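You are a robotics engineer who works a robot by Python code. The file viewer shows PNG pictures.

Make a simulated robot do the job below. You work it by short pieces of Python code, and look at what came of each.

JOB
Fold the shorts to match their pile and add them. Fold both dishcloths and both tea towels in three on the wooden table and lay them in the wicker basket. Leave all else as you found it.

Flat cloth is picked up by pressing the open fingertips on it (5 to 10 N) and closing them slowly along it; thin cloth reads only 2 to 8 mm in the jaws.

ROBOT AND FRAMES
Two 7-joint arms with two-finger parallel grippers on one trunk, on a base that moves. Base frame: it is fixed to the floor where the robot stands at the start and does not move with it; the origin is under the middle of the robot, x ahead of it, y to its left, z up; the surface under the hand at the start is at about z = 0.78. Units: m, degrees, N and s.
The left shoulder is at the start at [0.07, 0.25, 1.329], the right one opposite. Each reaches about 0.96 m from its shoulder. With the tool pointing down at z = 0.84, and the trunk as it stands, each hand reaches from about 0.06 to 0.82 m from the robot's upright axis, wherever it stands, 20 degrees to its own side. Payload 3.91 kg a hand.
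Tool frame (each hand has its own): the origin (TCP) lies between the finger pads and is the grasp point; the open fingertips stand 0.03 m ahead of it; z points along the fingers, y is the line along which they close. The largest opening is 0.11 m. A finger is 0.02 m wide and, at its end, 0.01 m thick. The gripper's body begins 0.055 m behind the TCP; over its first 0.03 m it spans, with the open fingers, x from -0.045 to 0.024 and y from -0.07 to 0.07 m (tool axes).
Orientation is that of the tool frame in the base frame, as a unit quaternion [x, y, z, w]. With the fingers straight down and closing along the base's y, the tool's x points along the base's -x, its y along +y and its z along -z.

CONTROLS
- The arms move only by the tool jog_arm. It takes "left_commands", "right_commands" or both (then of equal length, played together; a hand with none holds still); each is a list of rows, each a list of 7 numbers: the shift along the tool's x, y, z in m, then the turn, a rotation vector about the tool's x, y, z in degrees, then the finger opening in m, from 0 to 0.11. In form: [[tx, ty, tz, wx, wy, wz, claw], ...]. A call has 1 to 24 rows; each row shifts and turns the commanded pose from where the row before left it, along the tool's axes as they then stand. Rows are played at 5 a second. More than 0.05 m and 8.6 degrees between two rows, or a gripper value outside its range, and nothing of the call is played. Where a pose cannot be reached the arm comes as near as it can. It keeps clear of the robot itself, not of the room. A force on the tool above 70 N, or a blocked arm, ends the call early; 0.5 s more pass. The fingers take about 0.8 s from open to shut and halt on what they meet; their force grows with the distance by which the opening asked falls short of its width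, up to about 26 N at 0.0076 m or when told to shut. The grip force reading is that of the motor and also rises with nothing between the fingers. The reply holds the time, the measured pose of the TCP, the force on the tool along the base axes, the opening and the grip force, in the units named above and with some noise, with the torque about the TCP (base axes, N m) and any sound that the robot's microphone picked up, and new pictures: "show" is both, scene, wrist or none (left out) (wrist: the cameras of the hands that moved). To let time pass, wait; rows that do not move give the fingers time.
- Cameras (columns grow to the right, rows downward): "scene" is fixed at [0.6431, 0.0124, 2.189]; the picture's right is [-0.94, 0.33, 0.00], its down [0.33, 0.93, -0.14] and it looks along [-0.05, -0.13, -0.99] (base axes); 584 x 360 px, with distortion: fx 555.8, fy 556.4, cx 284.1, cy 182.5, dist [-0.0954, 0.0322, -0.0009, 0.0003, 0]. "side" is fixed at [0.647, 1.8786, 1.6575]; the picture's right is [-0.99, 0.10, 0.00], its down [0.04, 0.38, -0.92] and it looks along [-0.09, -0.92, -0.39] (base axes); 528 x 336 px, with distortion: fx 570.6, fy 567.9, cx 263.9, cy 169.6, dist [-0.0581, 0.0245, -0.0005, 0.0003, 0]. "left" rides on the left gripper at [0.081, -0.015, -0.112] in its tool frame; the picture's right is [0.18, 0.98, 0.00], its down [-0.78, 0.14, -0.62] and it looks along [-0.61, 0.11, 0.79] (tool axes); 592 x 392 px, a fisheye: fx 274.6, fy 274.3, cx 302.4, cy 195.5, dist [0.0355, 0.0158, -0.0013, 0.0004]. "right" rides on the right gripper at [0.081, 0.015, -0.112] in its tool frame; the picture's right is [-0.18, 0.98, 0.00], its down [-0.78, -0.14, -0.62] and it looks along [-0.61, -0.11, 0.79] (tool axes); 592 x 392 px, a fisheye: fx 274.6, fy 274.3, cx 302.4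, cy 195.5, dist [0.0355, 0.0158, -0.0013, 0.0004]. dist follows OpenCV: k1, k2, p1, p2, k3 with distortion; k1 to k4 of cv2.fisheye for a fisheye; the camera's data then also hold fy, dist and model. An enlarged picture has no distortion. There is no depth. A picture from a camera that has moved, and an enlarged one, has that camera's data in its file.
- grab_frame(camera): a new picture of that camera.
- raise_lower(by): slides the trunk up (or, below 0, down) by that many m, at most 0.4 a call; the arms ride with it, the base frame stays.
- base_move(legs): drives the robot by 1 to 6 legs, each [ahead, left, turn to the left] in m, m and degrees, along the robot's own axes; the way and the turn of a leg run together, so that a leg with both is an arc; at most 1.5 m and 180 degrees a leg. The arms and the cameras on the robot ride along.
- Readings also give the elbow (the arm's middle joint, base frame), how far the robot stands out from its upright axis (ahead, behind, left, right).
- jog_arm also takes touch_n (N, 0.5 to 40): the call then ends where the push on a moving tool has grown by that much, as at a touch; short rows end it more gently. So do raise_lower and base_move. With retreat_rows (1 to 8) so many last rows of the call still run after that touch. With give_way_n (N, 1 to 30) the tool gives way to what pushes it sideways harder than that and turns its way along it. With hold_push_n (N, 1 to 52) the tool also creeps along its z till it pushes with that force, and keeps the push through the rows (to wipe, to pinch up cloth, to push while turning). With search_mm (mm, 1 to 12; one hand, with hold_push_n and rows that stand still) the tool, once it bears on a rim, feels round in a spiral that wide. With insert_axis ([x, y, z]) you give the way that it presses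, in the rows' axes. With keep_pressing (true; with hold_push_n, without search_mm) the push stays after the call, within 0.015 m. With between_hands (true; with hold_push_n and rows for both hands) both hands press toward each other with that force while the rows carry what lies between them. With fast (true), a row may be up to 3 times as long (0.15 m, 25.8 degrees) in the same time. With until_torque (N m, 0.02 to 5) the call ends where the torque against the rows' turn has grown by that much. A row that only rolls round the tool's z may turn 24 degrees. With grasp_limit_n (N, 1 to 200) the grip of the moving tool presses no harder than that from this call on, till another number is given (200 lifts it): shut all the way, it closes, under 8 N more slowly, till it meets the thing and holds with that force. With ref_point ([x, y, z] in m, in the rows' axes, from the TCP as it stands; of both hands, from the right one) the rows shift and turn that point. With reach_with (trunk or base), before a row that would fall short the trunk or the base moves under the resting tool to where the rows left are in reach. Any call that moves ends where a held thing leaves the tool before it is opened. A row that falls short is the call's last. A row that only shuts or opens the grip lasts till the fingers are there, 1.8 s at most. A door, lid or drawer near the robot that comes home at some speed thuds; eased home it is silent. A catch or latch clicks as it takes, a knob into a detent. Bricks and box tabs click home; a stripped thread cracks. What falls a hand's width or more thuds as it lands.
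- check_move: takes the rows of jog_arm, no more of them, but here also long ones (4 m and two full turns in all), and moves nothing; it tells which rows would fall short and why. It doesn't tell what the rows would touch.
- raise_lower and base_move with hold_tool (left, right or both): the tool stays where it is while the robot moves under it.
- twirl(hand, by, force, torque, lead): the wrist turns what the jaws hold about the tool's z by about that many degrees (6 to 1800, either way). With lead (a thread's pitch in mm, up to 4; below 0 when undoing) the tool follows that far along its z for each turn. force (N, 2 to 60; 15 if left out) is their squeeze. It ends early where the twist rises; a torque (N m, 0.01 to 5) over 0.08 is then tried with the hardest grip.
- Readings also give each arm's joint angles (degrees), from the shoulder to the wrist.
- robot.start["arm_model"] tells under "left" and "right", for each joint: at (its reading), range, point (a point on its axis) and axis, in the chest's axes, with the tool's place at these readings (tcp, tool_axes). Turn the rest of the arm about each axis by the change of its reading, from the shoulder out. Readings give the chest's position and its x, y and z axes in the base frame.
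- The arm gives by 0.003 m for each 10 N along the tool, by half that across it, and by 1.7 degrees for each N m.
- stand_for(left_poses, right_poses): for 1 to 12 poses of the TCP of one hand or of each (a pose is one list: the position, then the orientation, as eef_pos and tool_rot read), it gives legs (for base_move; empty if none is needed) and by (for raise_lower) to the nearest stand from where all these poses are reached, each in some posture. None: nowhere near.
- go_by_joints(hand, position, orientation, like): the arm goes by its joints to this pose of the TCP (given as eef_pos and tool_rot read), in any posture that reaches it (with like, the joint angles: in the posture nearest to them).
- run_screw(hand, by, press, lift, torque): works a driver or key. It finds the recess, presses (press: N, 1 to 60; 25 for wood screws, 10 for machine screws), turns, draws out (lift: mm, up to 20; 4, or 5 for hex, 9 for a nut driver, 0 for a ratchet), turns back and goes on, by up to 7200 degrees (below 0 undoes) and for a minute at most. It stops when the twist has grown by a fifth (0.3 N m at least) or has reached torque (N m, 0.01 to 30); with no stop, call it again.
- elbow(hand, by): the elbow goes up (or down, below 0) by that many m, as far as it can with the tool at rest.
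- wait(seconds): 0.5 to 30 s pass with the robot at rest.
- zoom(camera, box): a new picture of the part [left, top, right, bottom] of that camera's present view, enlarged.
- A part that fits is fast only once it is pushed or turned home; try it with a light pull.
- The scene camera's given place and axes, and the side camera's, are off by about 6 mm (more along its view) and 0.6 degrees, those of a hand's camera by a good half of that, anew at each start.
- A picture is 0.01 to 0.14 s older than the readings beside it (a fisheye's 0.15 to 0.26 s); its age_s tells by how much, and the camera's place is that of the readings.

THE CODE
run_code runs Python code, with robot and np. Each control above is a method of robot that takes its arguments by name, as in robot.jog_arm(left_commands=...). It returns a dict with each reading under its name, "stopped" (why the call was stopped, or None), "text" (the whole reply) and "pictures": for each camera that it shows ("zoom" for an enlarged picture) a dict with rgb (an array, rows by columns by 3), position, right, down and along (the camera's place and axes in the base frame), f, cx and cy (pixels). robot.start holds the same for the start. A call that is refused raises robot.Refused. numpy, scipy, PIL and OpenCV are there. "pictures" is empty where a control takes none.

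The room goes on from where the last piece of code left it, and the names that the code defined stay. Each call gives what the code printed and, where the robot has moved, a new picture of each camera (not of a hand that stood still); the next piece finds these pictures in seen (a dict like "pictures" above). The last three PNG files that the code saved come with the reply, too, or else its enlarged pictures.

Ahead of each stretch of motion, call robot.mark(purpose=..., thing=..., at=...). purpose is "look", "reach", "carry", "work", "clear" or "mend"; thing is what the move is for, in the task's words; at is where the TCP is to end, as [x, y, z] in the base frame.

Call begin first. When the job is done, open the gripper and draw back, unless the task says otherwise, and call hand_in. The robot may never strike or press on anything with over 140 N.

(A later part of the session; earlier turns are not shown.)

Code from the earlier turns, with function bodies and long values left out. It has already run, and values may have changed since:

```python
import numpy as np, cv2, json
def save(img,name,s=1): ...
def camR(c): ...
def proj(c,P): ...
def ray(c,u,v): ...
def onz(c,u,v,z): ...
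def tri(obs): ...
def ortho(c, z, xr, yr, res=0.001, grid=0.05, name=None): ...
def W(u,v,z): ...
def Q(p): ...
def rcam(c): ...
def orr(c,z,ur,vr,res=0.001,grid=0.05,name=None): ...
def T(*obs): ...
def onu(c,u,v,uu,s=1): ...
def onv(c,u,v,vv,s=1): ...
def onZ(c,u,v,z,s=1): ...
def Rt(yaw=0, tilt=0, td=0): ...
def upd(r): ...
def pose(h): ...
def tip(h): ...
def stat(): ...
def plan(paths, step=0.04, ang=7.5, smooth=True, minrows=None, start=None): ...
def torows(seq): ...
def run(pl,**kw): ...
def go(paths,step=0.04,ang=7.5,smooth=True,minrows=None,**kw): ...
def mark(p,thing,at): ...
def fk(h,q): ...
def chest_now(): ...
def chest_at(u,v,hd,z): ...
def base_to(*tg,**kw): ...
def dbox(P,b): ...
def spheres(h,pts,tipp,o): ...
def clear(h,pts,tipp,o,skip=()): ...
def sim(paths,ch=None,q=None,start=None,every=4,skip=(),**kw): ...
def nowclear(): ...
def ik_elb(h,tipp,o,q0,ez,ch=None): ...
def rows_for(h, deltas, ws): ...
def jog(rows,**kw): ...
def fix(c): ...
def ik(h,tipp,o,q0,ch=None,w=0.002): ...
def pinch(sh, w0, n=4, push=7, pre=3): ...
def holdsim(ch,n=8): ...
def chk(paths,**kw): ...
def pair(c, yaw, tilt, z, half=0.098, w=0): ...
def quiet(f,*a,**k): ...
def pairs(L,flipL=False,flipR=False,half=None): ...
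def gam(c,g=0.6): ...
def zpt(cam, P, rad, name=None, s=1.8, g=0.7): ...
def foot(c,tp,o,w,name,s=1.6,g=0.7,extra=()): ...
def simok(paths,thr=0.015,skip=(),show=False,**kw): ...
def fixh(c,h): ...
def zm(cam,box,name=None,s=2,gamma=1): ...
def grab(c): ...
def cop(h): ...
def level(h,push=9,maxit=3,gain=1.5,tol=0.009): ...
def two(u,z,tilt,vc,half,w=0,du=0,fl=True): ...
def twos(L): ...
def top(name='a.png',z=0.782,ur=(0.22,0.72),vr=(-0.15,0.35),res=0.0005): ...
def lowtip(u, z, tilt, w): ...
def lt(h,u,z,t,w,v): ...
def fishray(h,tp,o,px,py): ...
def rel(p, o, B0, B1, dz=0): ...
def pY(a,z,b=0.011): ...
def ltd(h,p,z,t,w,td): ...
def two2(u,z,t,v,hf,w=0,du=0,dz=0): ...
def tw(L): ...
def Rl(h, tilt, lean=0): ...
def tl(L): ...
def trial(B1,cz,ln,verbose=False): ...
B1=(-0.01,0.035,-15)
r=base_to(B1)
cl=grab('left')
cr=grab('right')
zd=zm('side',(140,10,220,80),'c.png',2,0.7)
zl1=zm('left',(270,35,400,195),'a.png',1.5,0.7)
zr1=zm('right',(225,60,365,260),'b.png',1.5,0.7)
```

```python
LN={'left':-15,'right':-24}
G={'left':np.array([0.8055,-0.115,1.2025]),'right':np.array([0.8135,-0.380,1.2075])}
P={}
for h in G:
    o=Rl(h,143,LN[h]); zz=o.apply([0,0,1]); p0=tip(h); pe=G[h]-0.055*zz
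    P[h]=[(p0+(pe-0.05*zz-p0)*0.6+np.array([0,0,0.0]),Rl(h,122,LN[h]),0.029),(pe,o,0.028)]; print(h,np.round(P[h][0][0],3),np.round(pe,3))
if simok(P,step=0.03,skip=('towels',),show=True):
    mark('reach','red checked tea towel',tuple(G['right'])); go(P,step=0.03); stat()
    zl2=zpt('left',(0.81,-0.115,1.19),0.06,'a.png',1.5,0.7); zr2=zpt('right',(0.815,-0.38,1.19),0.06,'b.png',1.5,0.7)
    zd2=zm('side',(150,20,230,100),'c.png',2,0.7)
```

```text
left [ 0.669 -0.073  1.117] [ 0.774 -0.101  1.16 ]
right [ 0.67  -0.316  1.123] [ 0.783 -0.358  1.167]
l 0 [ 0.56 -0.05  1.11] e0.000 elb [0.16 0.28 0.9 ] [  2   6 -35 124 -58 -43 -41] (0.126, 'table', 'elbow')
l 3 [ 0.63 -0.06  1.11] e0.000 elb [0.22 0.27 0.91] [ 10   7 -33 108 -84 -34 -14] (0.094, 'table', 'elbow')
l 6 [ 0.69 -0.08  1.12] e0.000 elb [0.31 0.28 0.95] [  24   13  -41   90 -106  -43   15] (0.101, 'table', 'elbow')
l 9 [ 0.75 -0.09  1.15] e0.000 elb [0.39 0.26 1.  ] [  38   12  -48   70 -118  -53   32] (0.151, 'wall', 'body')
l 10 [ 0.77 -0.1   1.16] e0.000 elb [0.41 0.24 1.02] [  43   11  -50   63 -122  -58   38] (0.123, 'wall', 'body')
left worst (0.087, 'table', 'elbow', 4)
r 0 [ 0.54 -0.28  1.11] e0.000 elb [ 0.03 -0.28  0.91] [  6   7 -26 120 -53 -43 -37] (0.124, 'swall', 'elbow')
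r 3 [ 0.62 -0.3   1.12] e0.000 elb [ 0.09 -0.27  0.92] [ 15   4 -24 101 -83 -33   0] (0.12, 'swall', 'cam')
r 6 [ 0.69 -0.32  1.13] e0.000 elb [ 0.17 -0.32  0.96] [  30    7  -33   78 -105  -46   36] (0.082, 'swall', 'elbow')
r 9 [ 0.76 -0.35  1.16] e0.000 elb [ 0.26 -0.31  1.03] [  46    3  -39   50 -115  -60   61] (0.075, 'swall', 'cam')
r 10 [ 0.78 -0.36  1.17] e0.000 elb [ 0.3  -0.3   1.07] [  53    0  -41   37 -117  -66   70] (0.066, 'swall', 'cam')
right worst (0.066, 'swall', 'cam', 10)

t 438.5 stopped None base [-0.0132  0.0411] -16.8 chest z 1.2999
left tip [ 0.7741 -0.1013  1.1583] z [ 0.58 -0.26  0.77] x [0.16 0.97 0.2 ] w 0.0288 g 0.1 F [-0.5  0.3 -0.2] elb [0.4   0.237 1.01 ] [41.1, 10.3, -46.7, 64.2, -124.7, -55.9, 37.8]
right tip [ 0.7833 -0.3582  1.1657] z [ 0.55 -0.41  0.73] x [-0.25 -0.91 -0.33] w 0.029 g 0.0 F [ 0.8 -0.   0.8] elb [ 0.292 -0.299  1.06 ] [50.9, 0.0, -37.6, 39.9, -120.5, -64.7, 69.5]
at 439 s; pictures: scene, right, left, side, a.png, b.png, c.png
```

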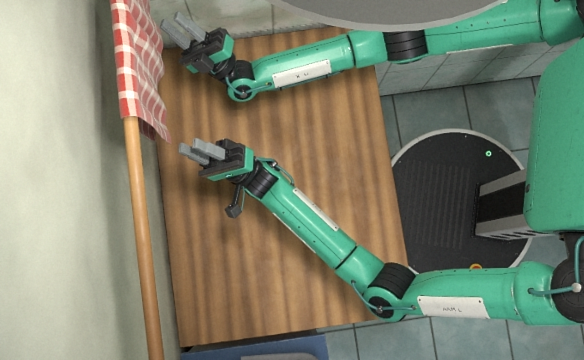

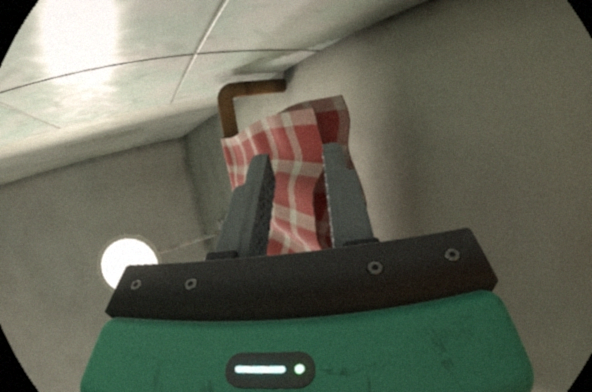

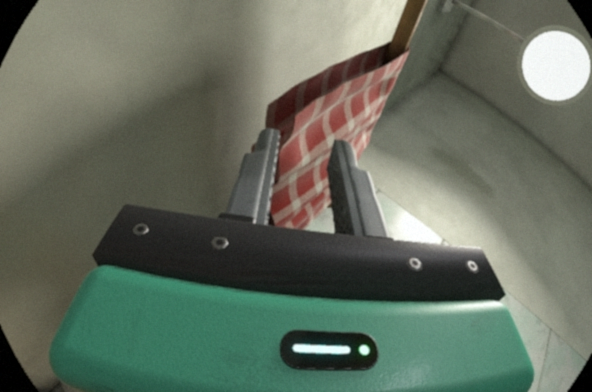

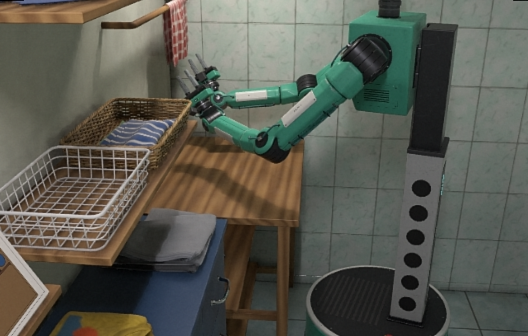

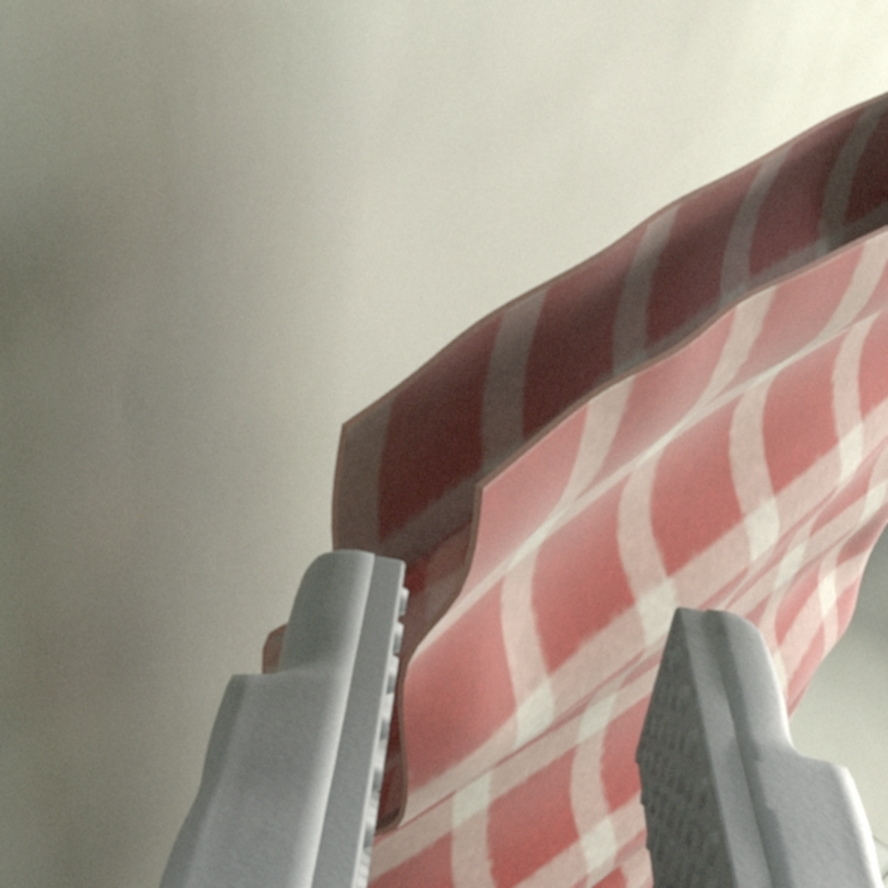

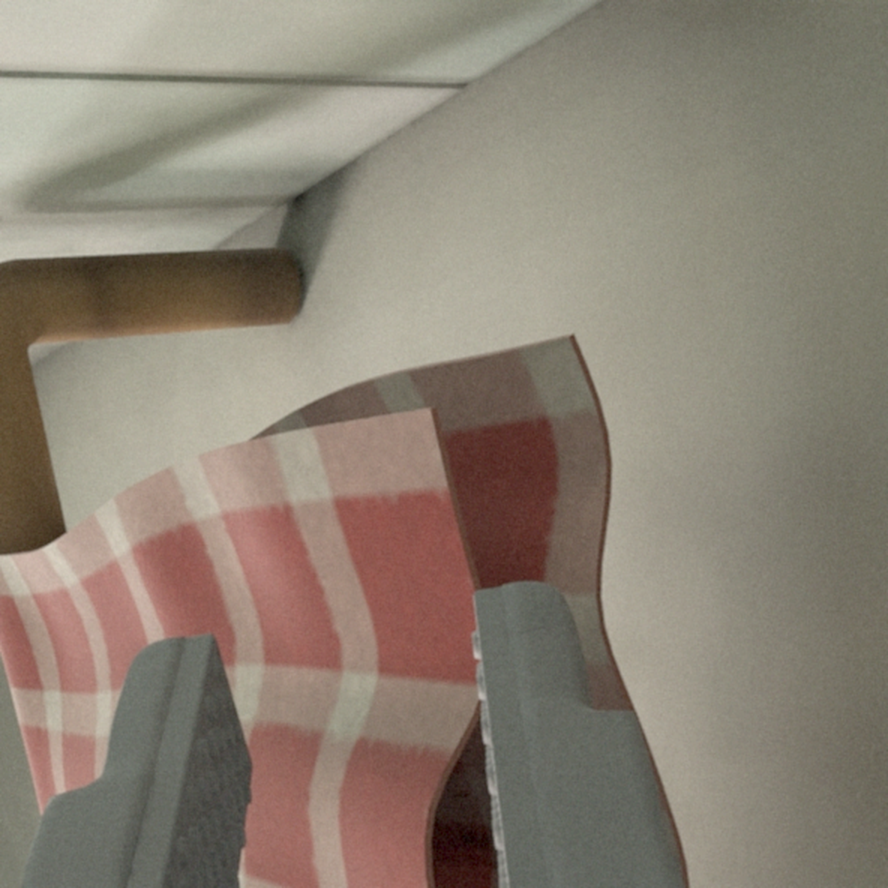

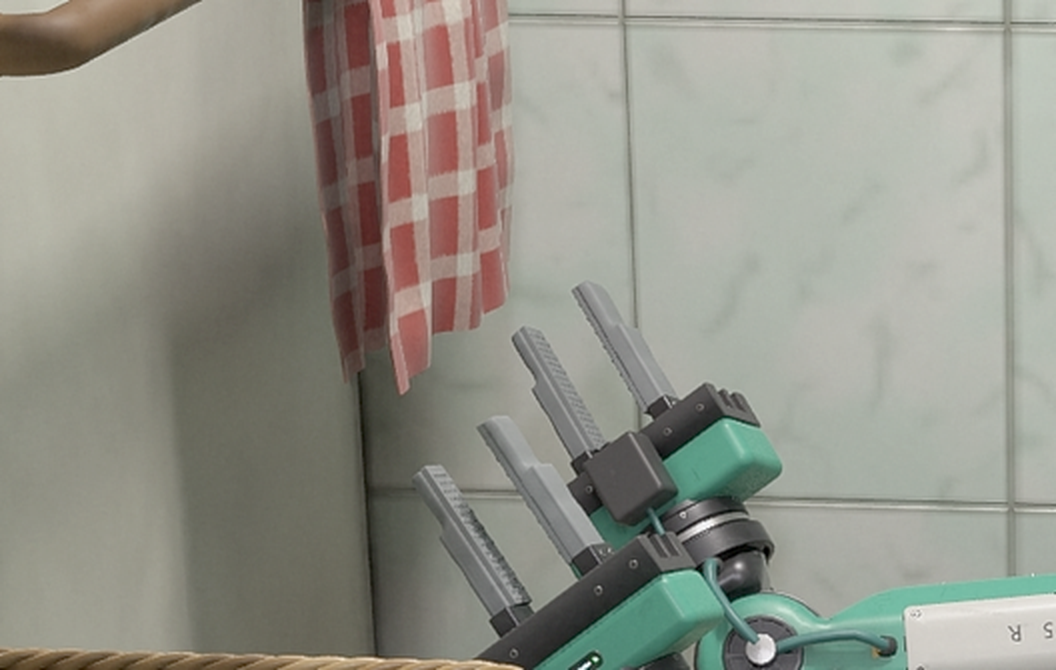

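```python
FL=T((zl2,483,489,1.5),(zl1,407,160,1.5)); FL2=T((zl2,483,489,1.5),(zr1,519,827,1.5))
BL=T((zl2,344,424,1.5),(zl1,394,140,1.5))
FR=T((zr2,432,408,1.5),(zr1,391,96,1.5)); FR2=T((zr2,432,408,1.5),(zl1,241,797,1.5))
BR=T((zr2,574,335,1.5),(zr1,421,84,1.5)); BR2=T((zr2,574,335,1.5),(zl1,221,770,1.5))
E1=T((zr2,477,700,1.5),(zr1,411,224,1.5))
R1=T((zr2,305,465,1.5),(zr1,303,124,1.5)); 
L1=T((zl2,608,392,1.5),(zl1,517,169,1.5)); L2=T((zl2,466,594,1.5),(zl1,370,262,1.5))
for n,x,h in [('FL',FL,'left'),('FL2',FL2,'left'),('BL',BL,'left'),('L1',L1,'left'),('L2',L2,'left'),('FR',FR,'right'),('FR2',FR2,'right'),('BR',BR,'right'),('BR2',BR2,'right'),('E1',E1,'right'),('R1',R1,'right')]:
    print(n,x,'tool',np.round(pose(h)[1].inv().apply(x[0]-tip(h)),4))
print('y axes',pose('left')[1].apply([0,1,0]),pose('right')[1].apply([0,1,0]))
# fingertip check: inner outer-side tip corners
def toolpt(c,h,px,py,s,x):
    D=Q(ray(c,px/s,py/s)); p=Q(c['position']); o=pose(h)[1]; d=o.inv().apply(D); q=o.inv().apply(p-tip(h)); return np.round(q+d*(x-q[0])/d[0],4)
print(toolpt(zl2,'left',405,562,1.5,0.01),toolpt(zl2,'left',678,608,1.5,0.01),toolpt(zr2,'right',476,590,1.5,0.01),toolpt(zr2,'right',214,635,1.5,0.01))
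```

```text
FL (array([ 0.7988, -0.1003,  1.1807]), array([0.0019, 0.0019])) tool [ 0.0094 -0.0062  0.0314]
FL2 (array([ 0.799 , -0.1024,  1.1779]), array([0.0018, 0.0018])) tool [ 0.0068 -0.008   0.0299]
BL (array([ 0.8272, -0.1081,  1.1838]), array([0.0017, 0.0017])) tool [ 0.0069 -0.0269  0.0524]
L1 (array([ 0.8021, -0.1   ,  1.2129]), array([0.0018, 0.0018])) tool [0.0168 0.0107 0.0581]
L2 (array([ 0.7992, -0.1253,  1.1806]), array([0.003, 0.003])) tool [-0.0147 -0.0066  0.038 ]
FR (array([ 0.811 , -0.3907,  1.1821]), array([0.0005, 0.0005])) tool [0.0175 0.0122 0.0404]
FR2 (array([ 0.8153, -0.3915,  1.1877]), array([0.0004, 0.0004])) tool [0.0153 0.0123 0.0472]
BR (array([ 0.8327, -0.3972,  1.1753]), array([0.0009, 0.0009])) tool [0.0203 0.0336 0.0501]
BR2 (array([ 0.8377, -0.399 ,  1.1812]), array([0., 0.])) tool [0.0188 0.0341 0.0578]
E1 (array([ 0.813 , -0.3475,  1.1836]), array([0.0018, 0.0018])) tool [-0.023   0.0129  0.0249]
R1 (array([ 0.8091, -0.3874,  1.2165]), array([0.0005, 0.0005])) tool [ 0.0037 -0.01    0.0631]
y axes [-0.7968  0.0005  0.6043] [ 0.7983  0.0006 -0.6023]
[ 0.01   -0.0153 -0.0009] [ 0.01    0.0168 -0.0009] [0.01   0.0149 0.    ] [ 0.01   -0.0172 -0.0007]
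at 439 s; pictures: none, as the robot has not moved
```

```python
rows={'left':[[0.0015,0.001,0.012,0,0,0,0.029],[0.0005,0,0.014,0,0,0,0.029],[0,0,0.014,0,0,0,0.029],[0,0,0.011,0,0,0,0.029]],
      'right':[[0.002,0.004,0.012,0,0,0,0.029],[0.001,0.001,0.016,0,0,0,0.029],[0,0,0.016,0,0,0,0.029],[0,0,0.012,0,0,0,0.029]]}
print(robot.check_move(left_commands=rows['left'],right_commands=rows['right'])['text'][:200])
jog(rows); stat()
zl3=zm('left',(250,80,380,210),'a.png',1.3,0.7); zr3=zm('right',(230,90,360,220),'b.png',1.3,0.7)
zd2=zm('side',(150,30,220,90),'c.png',2,0.7)
```

```text
every row is in reach
t 440.4 stopped None base [-0.0132  0.0412] -16.8 chest z 1.2999
left tip [ 0.8044 -0.1126  1.1984] z [ 0.58 -0.26  0.77] x [0.16 0.97 0.21] w 0.0288 g 0.2 F [-0.6  0.3  0. ] elb [0.422 0.22  1.035] [46.2, 8.9, -46.1, 60.8, -123.4, -53.2, 38.3]
right tip [ 0.8166 -0.3844  1.203 ] z [ 0.55 -0.41  0.73] x [-0.25 -0.91 -0.33] w 0.029 g 0.1 F [0.4 0.5 0.8] elb [ 0.325 -0.297  1.109] [59.2, -1.7, -38.1, 28.4, -120.0, -64.2, 74.6]
at 440 s; pictures: scene, right, left, side, a.png, b.png, c.png
```

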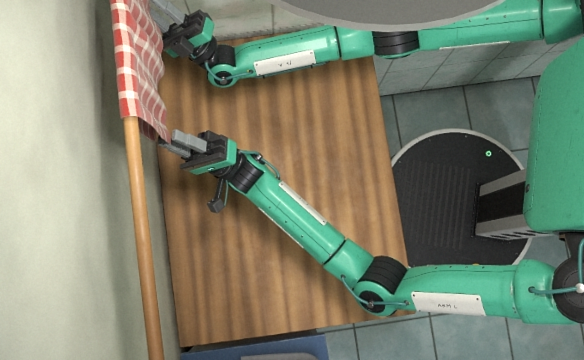

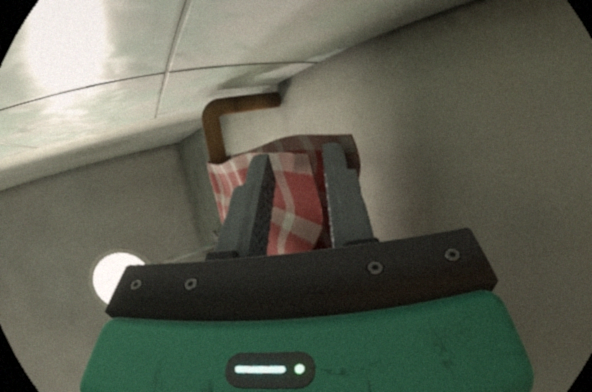

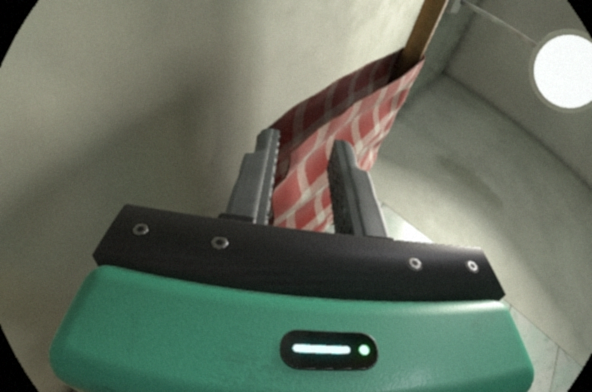

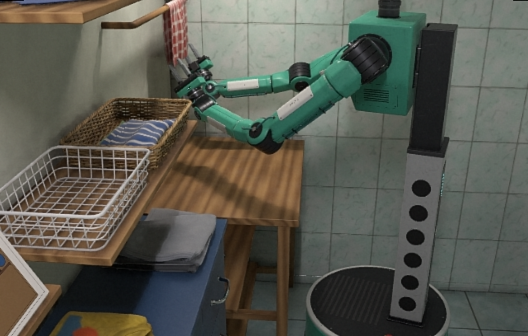

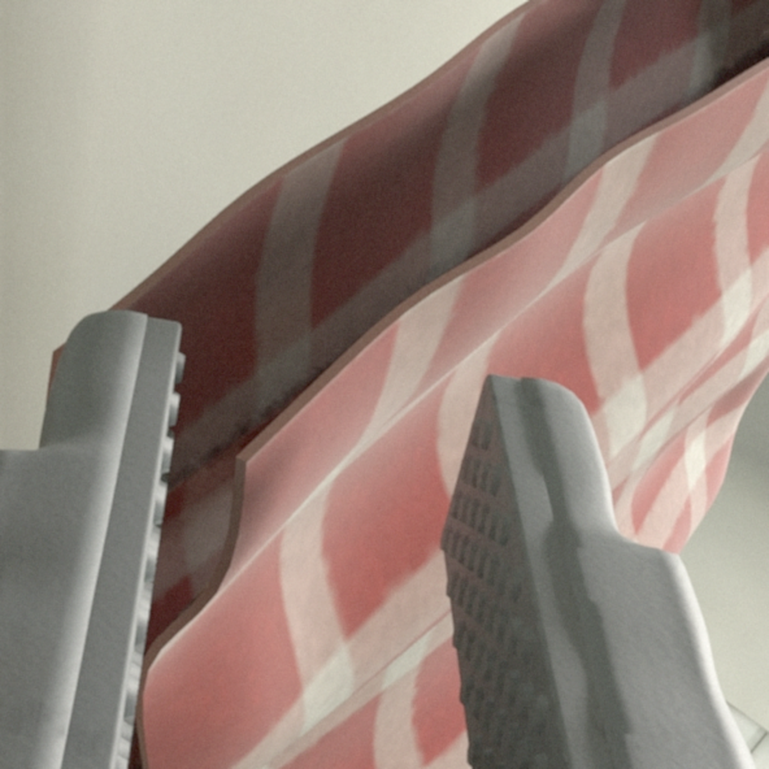

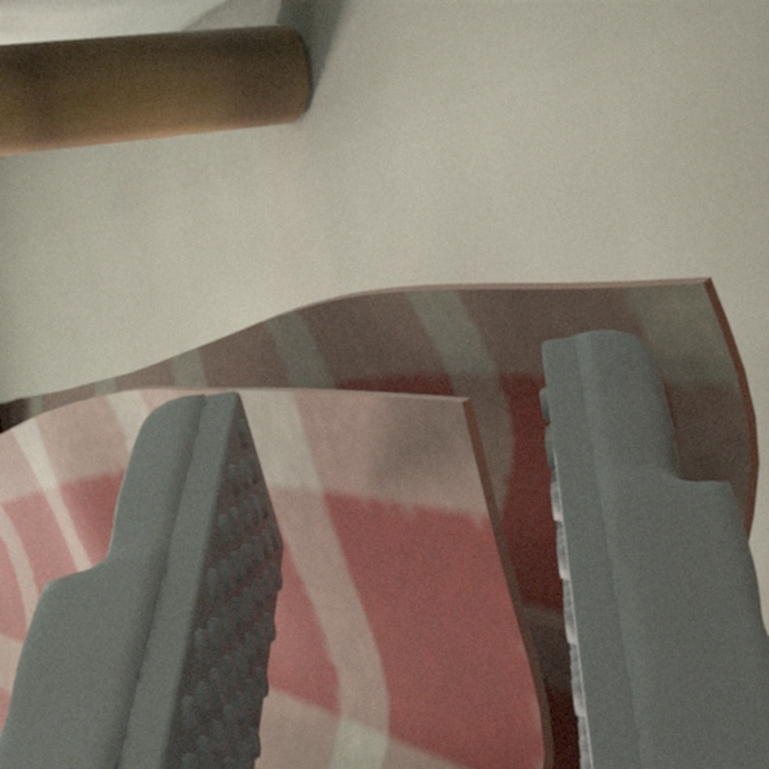

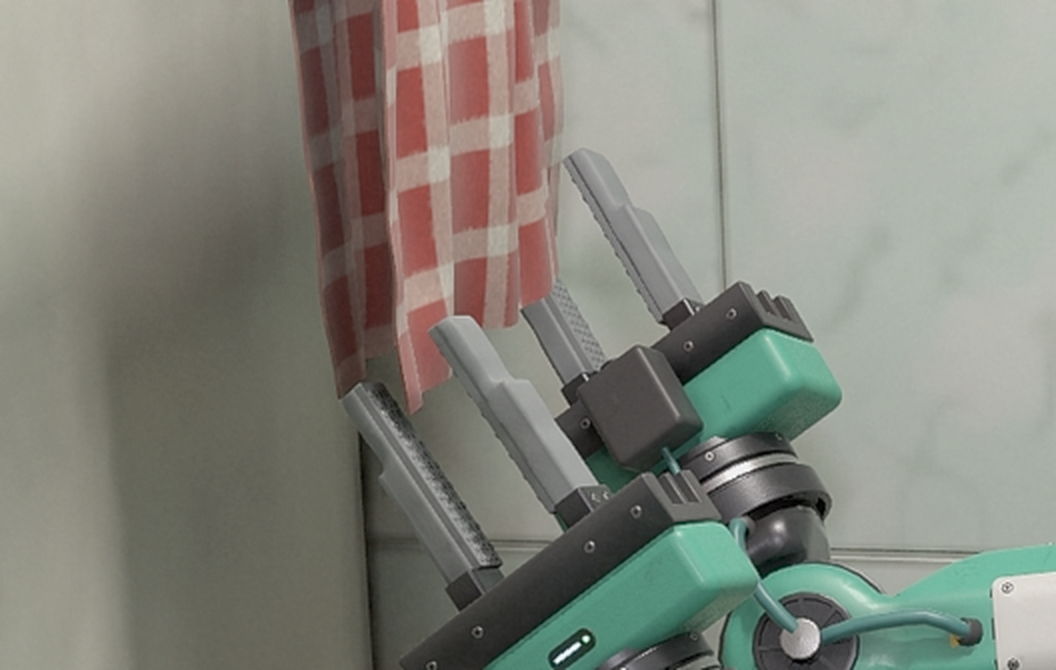

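```python
a=T((zl3,245,461,1.3),(zl2,483,489,1.5)); b=T((zr3,469,399,1.3),(zr2,432,408,1.5))
dl=pose('left')[1].inv().apply(a[0]-tip('left')); dr=pose('right')[1].inv().apply(b[0]-tip('right')); print(a,dl,b,dr)
rows={'left':[[0,0,0.001,0,0,0,0.015],[0,0,0,0,0,0,0.0],[0,0,0,0,0,0,0]],'right':[[0,0,0.002,0,0,0,0.015],[0,0,0,0,0,0,0.0],[0,0,0,0,0,0,0]]}
jog(rows); stat()
zl4=zm('left',(250,80,380,210),'a.png',1.3,0.7); zr4=zm('right',(230,90,360,220),'b.png',1.3,0.7)
zd2=zm('side',(150,30,220,90),'c.png',2,0.7)
```

```text
(array([ 0.802, -0.106,  1.184]), array([0.0005, 0.0005])) [ 0.003  -0.0068 -0.0142] (array([ 0.8063, -0.3906,  1.1759]), array([0.0001, 0.0001])) [ 0.0171  0.0081 -0.0229]
t 441.9 stopped None base [-0.0132  0.0411] -16.8 chest z 1.2999
left tip [ 0.8043 -0.1129  1.1997] z [ 0.58 -0.26  0.77] x [0.16 0.97 0.21] w 0.002 g 26.2 F [-0.5  0.4  0.1] elb [0.422 0.22  1.035] [46.3, 8.8, -46.0, 61.0, -123.3, -53.0, 38.2]
right tip [ 0.818  -0.3849  1.2042] z [ 0.55 -0.41  0.73] x [-0.25 -0.91 -0.33] w 0.002 g 26.7 F [0.8 0.2 0.9] elb [ 0.327 -0.297  1.112] [59.6, -1.9, -38.1, 27.8, -120.0, -64.2, 74.8]
at 442 s; pictures: scene, right, left, side, a.png, b.png, c.png
```

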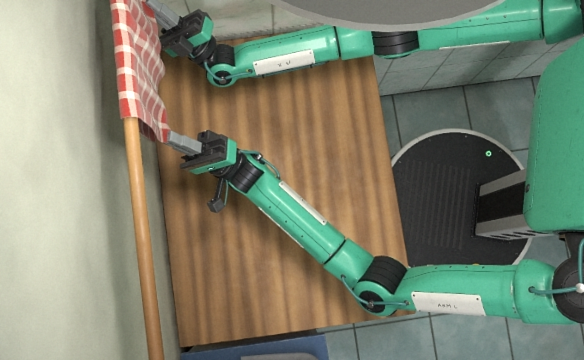

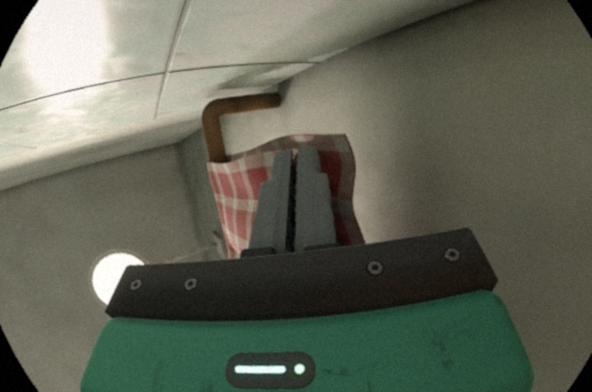

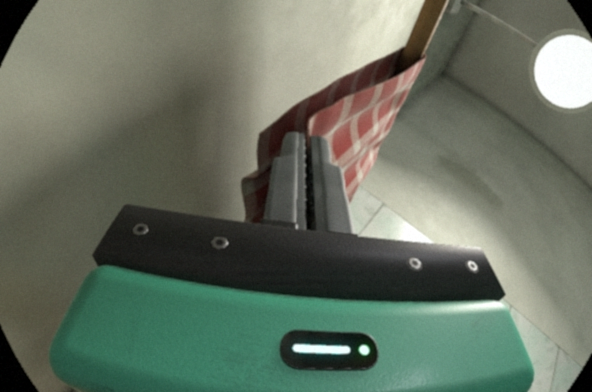

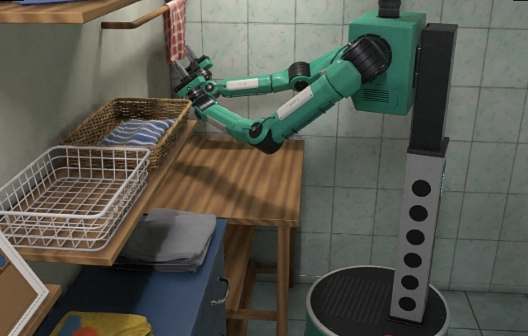

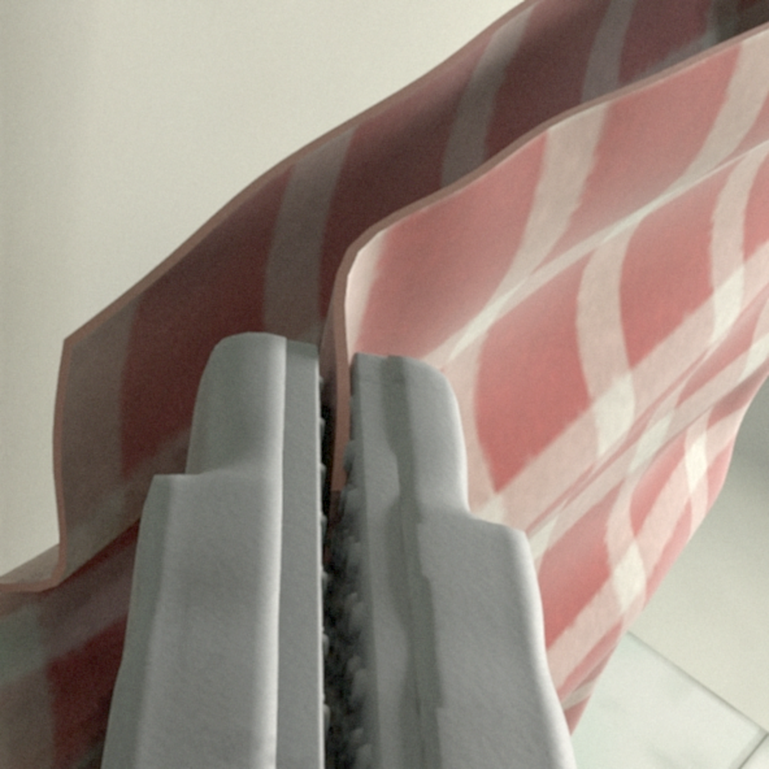

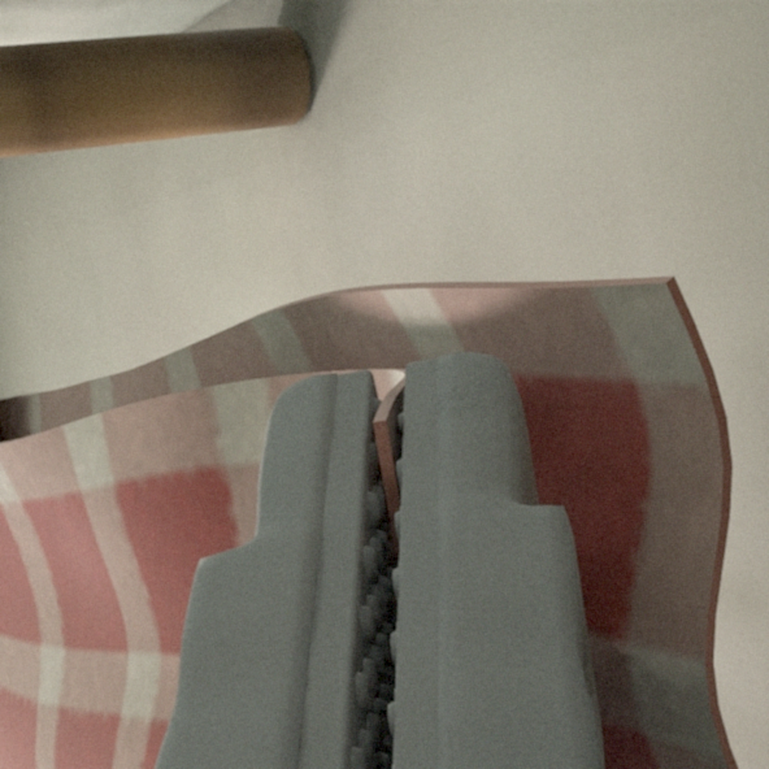

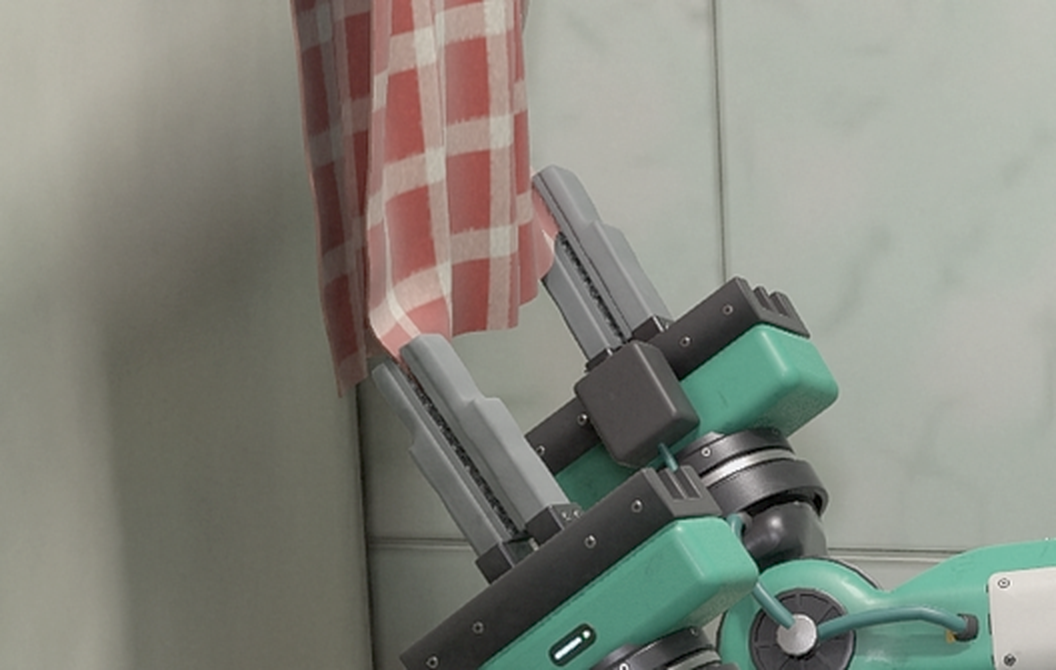

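```python
def tooly(c,h,px,py,s,y=0.0):
    D=Q(ray(c,px/s,py/s)); p=Q(c['position']); o=pose(h)[1]; d=o.inv().apply(D); q=o.inv().apply(p-tip(h)); return np.round(q+d*(y-q[1])/d[1],4)
for x in (0.003,0.006,0.009): print(toolpt(zl4,'left',337,490,1.3,x),toolpt(zl4,'left',352,355,1.3,x))
for x in (0.010,0.014,0.017): print(toolpt(zr4,'right',378,421,1.3,x))
z5=zm('side',(168,50,196,74),'a.png',2,0.7)
z6=zpt('scene',(0.805,-0.11,1.2),0.04,'b.png',2,0.7)
```

```text
[ 0.003   0.0019 -0.0168] [0.003  0.0042 0.0138]
[ 0.006   0.0013 -0.022 ] [0.006  0.0034 0.0074]
[ 0.009   0.0006 -0.0272] [0.009  0.0027 0.0009]
[ 0.01   -0.002  -0.0114]
[ 0.014  -0.001  -0.0184]
[ 0.017  -0.0002 -0.0237]
at 442 s; pictures: a.png, b.png
```

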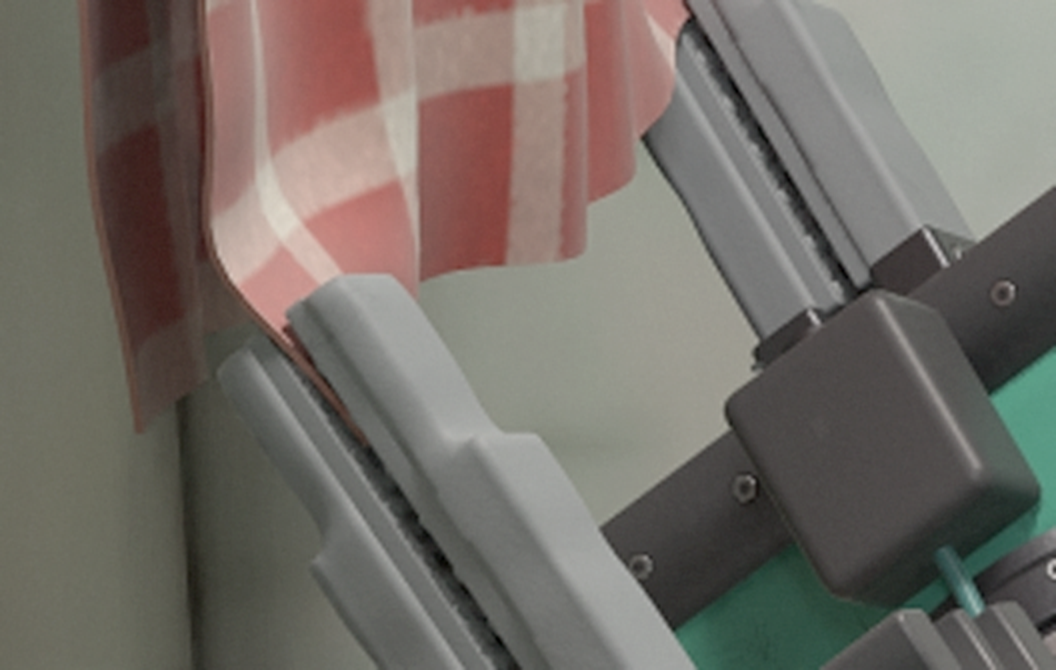

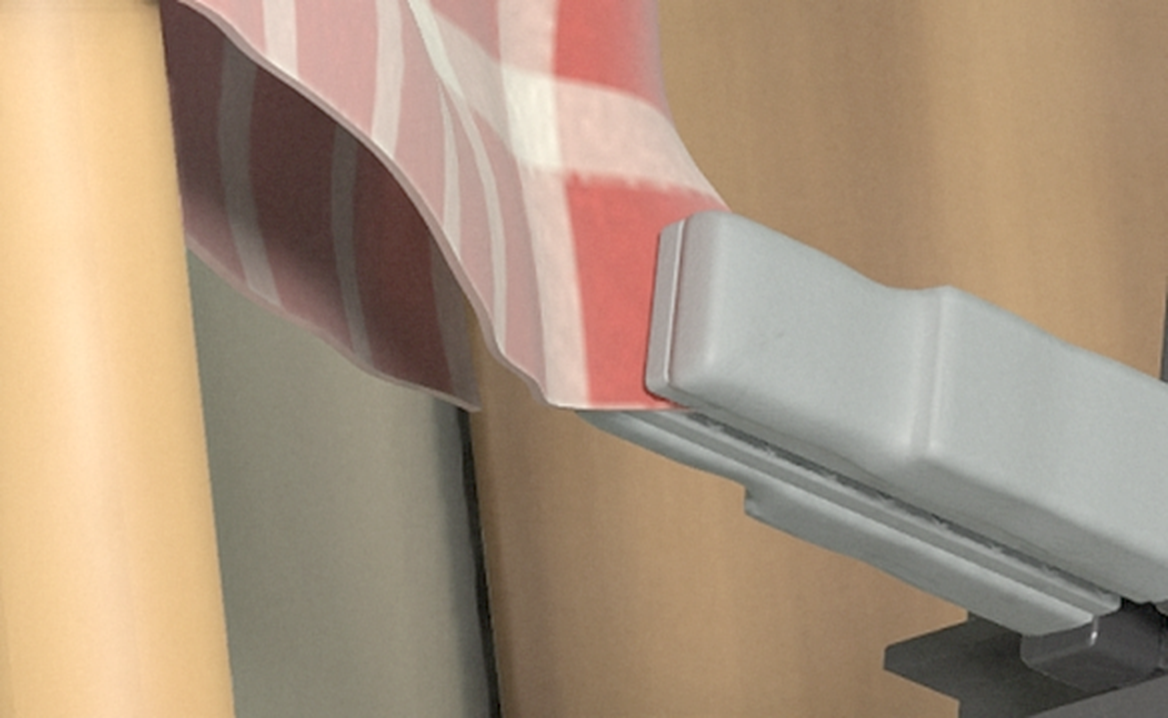

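```python
P=tl([(0.76,1.185,138,-0.246,0.138,0,-0.004,-0.001),(0.69,1.175,130,-0.238,0.141,0,0,0)])
if simok(P,step=0.02,skip=('towels',)):
    mark('carry','red checked tea towel',(0.27,0.005,1.225)); r=go(P,step=0.02)
    if not r['stopped']: upd(robot.raise_lower(by=0.19))
    stat()
    zd2=zm('side',(130,0,260,110),'c.png',2,0.7)
```

```text
left worst (0.093, 'wall', 'body', 0) | right worst (0.039, 'swall', 'cam', 0)
t 447.4 stopped None base [-0.0132  0.0412] -16.8 chest z 1.4891
left tip [ 0.6896 -0.0971  1.3645] z [ 0.74 -0.26  0.62] x [0.2  0.97 0.17] w 0.002 g 26.2 F [-0.7  0.1 -0.4] elb [0.309 0.249 1.134] [24.5, 7.8, -35.8, 92.7, -110.7, -37.1, 12.1]
right tip [ 0.69   -0.3785  1.3648] z [ 0.7  -0.4   0.59] x [-0.31 -0.91 -0.26] w 0.002 g 26.3 F [1.  0.3 1. ] elb [ 0.173 -0.334  1.156] [30.3, 9.1, -26.0, 81.9, -107.9, -39.9, 39.8]
at 448 s; pictures: scene, right, left, side, c.png
```

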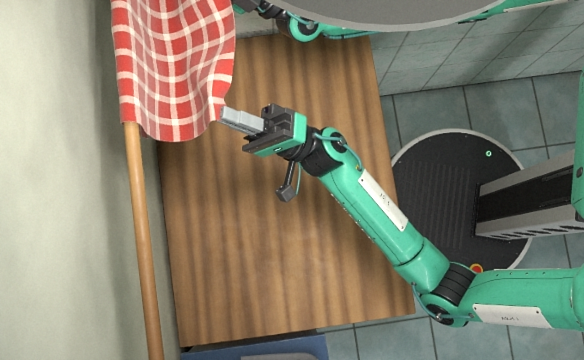

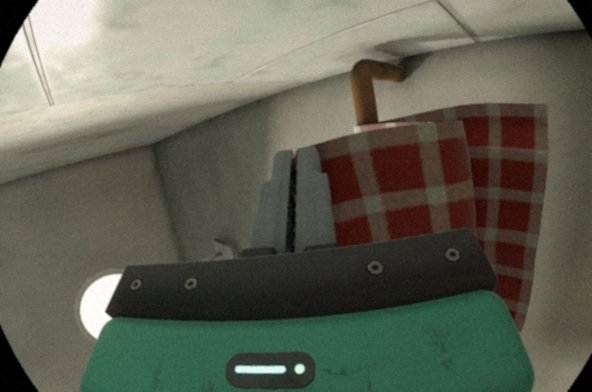

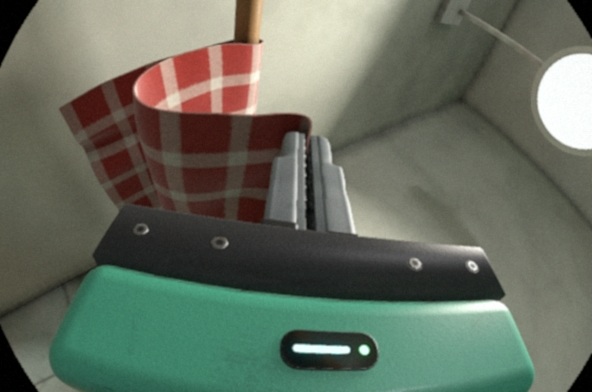

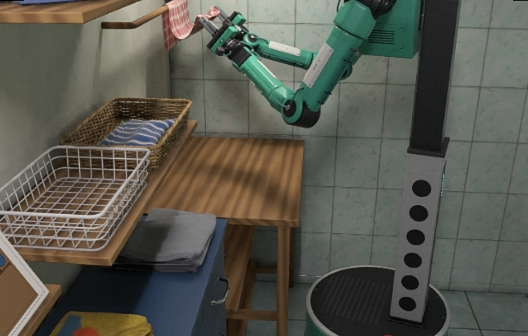

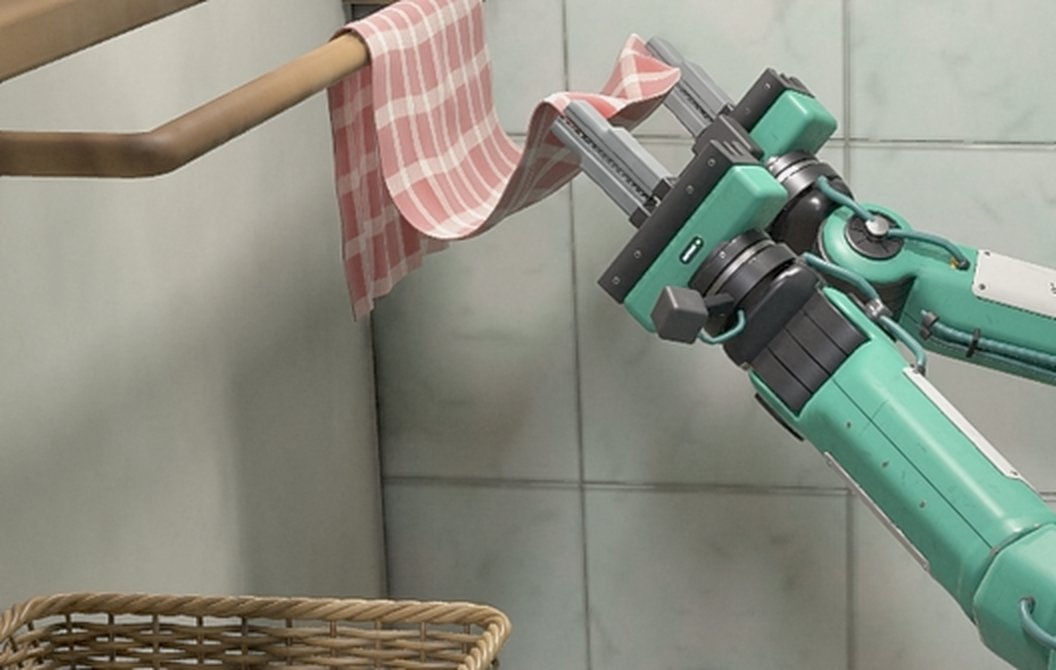

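```python
r=base_to((-0.20,0.055,-16.8)); stat()
zd2=zm('side',(130,0,300,200),'c.png',2,0.7)
```

```text
[[-0.18282083817471126, -0.040816060047141556, 0.0]] None
t 449.7 stopped None base [-0.1995  0.0517] -16.3 chest z 1.4892
left tip [ 0.5042 -0.081   1.3653] z [ 0.74 -0.25  0.62] x [0.19 0.97 0.17] w 0.002 g 25.6 F [-0.8  0.1 -0.3] elb [0.124 0.263 1.134] [24.5, 7.8, -35.8, 92.7, -110.7, -37.1, 12.1]
right tip [ 0.5057 -0.3631  1.3655] z [ 0.7  -0.4   0.59] x [-0.31 -0.92 -0.26] w 0.002 g 26.3 F [ 0.9 -0.2  0.4] elb [-0.01  -0.32   1.156] [30.2, 9.0, -25.8, 82.0, -107.6, -39.6, 39.5]
at 450 s; pictures: scene, right, left, side, c.png
```

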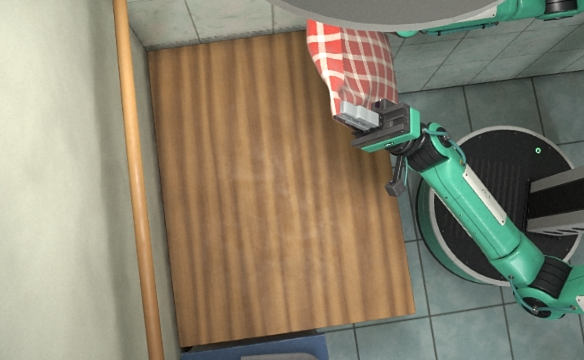

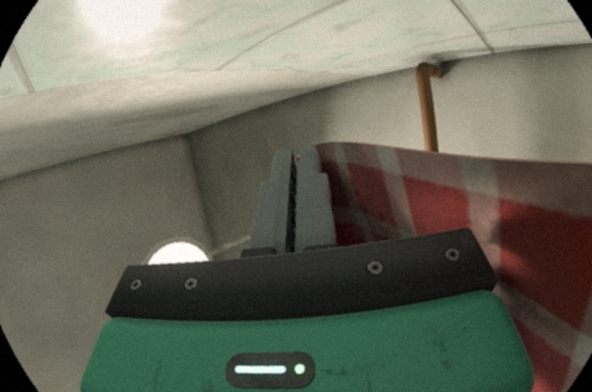

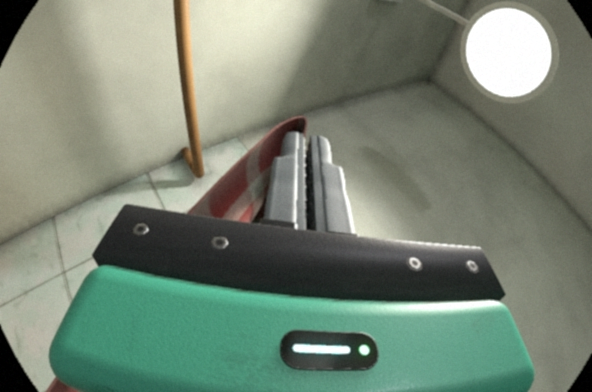

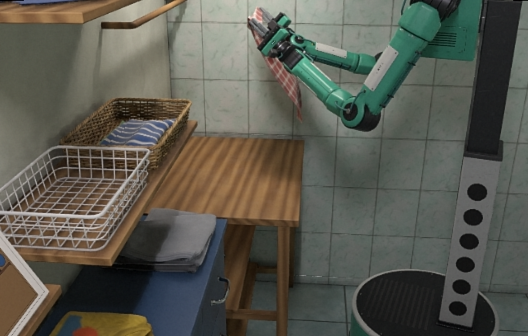

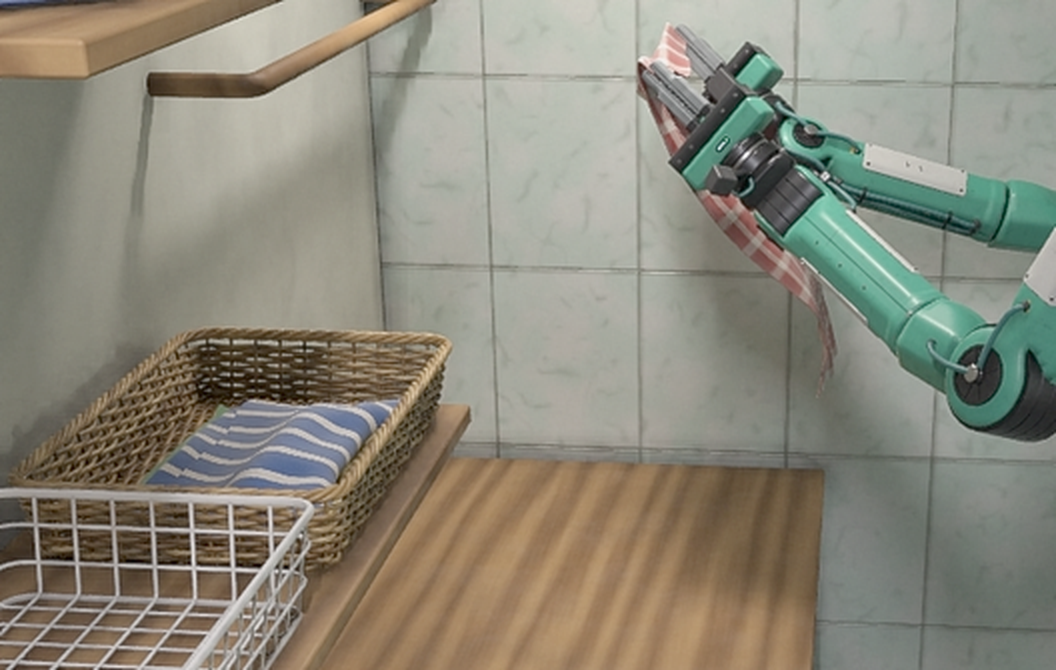

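```python
upd(robot.wait(seconds=2.0)); stat()
zd2=zm('side',(170,0,340,170),'c.png',2,0.7); save(grab('scene')['rgb'],'a.png',2)
```

```text
t 455.8 stopped None base [-0.1993  0.0516] -16.3 chest z 1.4892
left tip [ 0.505  -0.0808  1.365 ] z [ 0.74 -0.25  0.62] x [0.19 0.97 0.17] w 0.002 g 25.9 F [-0.7  0.1 -0.4] elb [0.124 0.263 1.134] [24.5, 7.8, -35.8, 92.8, -110.7, -37.0, 12.0]
right tip [ 0.5065 -0.3631  1.3651] z [ 0.7  -0.4   0.59] x [-0.31 -0.92 -0.26] w 0.002 g 25.8 F [1.1 0.3 0.5] elb [-0.01  -0.32   1.156] [30.2, 9.0, -25.8, 82.1, -107.6, -39.6, 39.4]
at 456 s; pictures: scene, side, c.png, a.png
```

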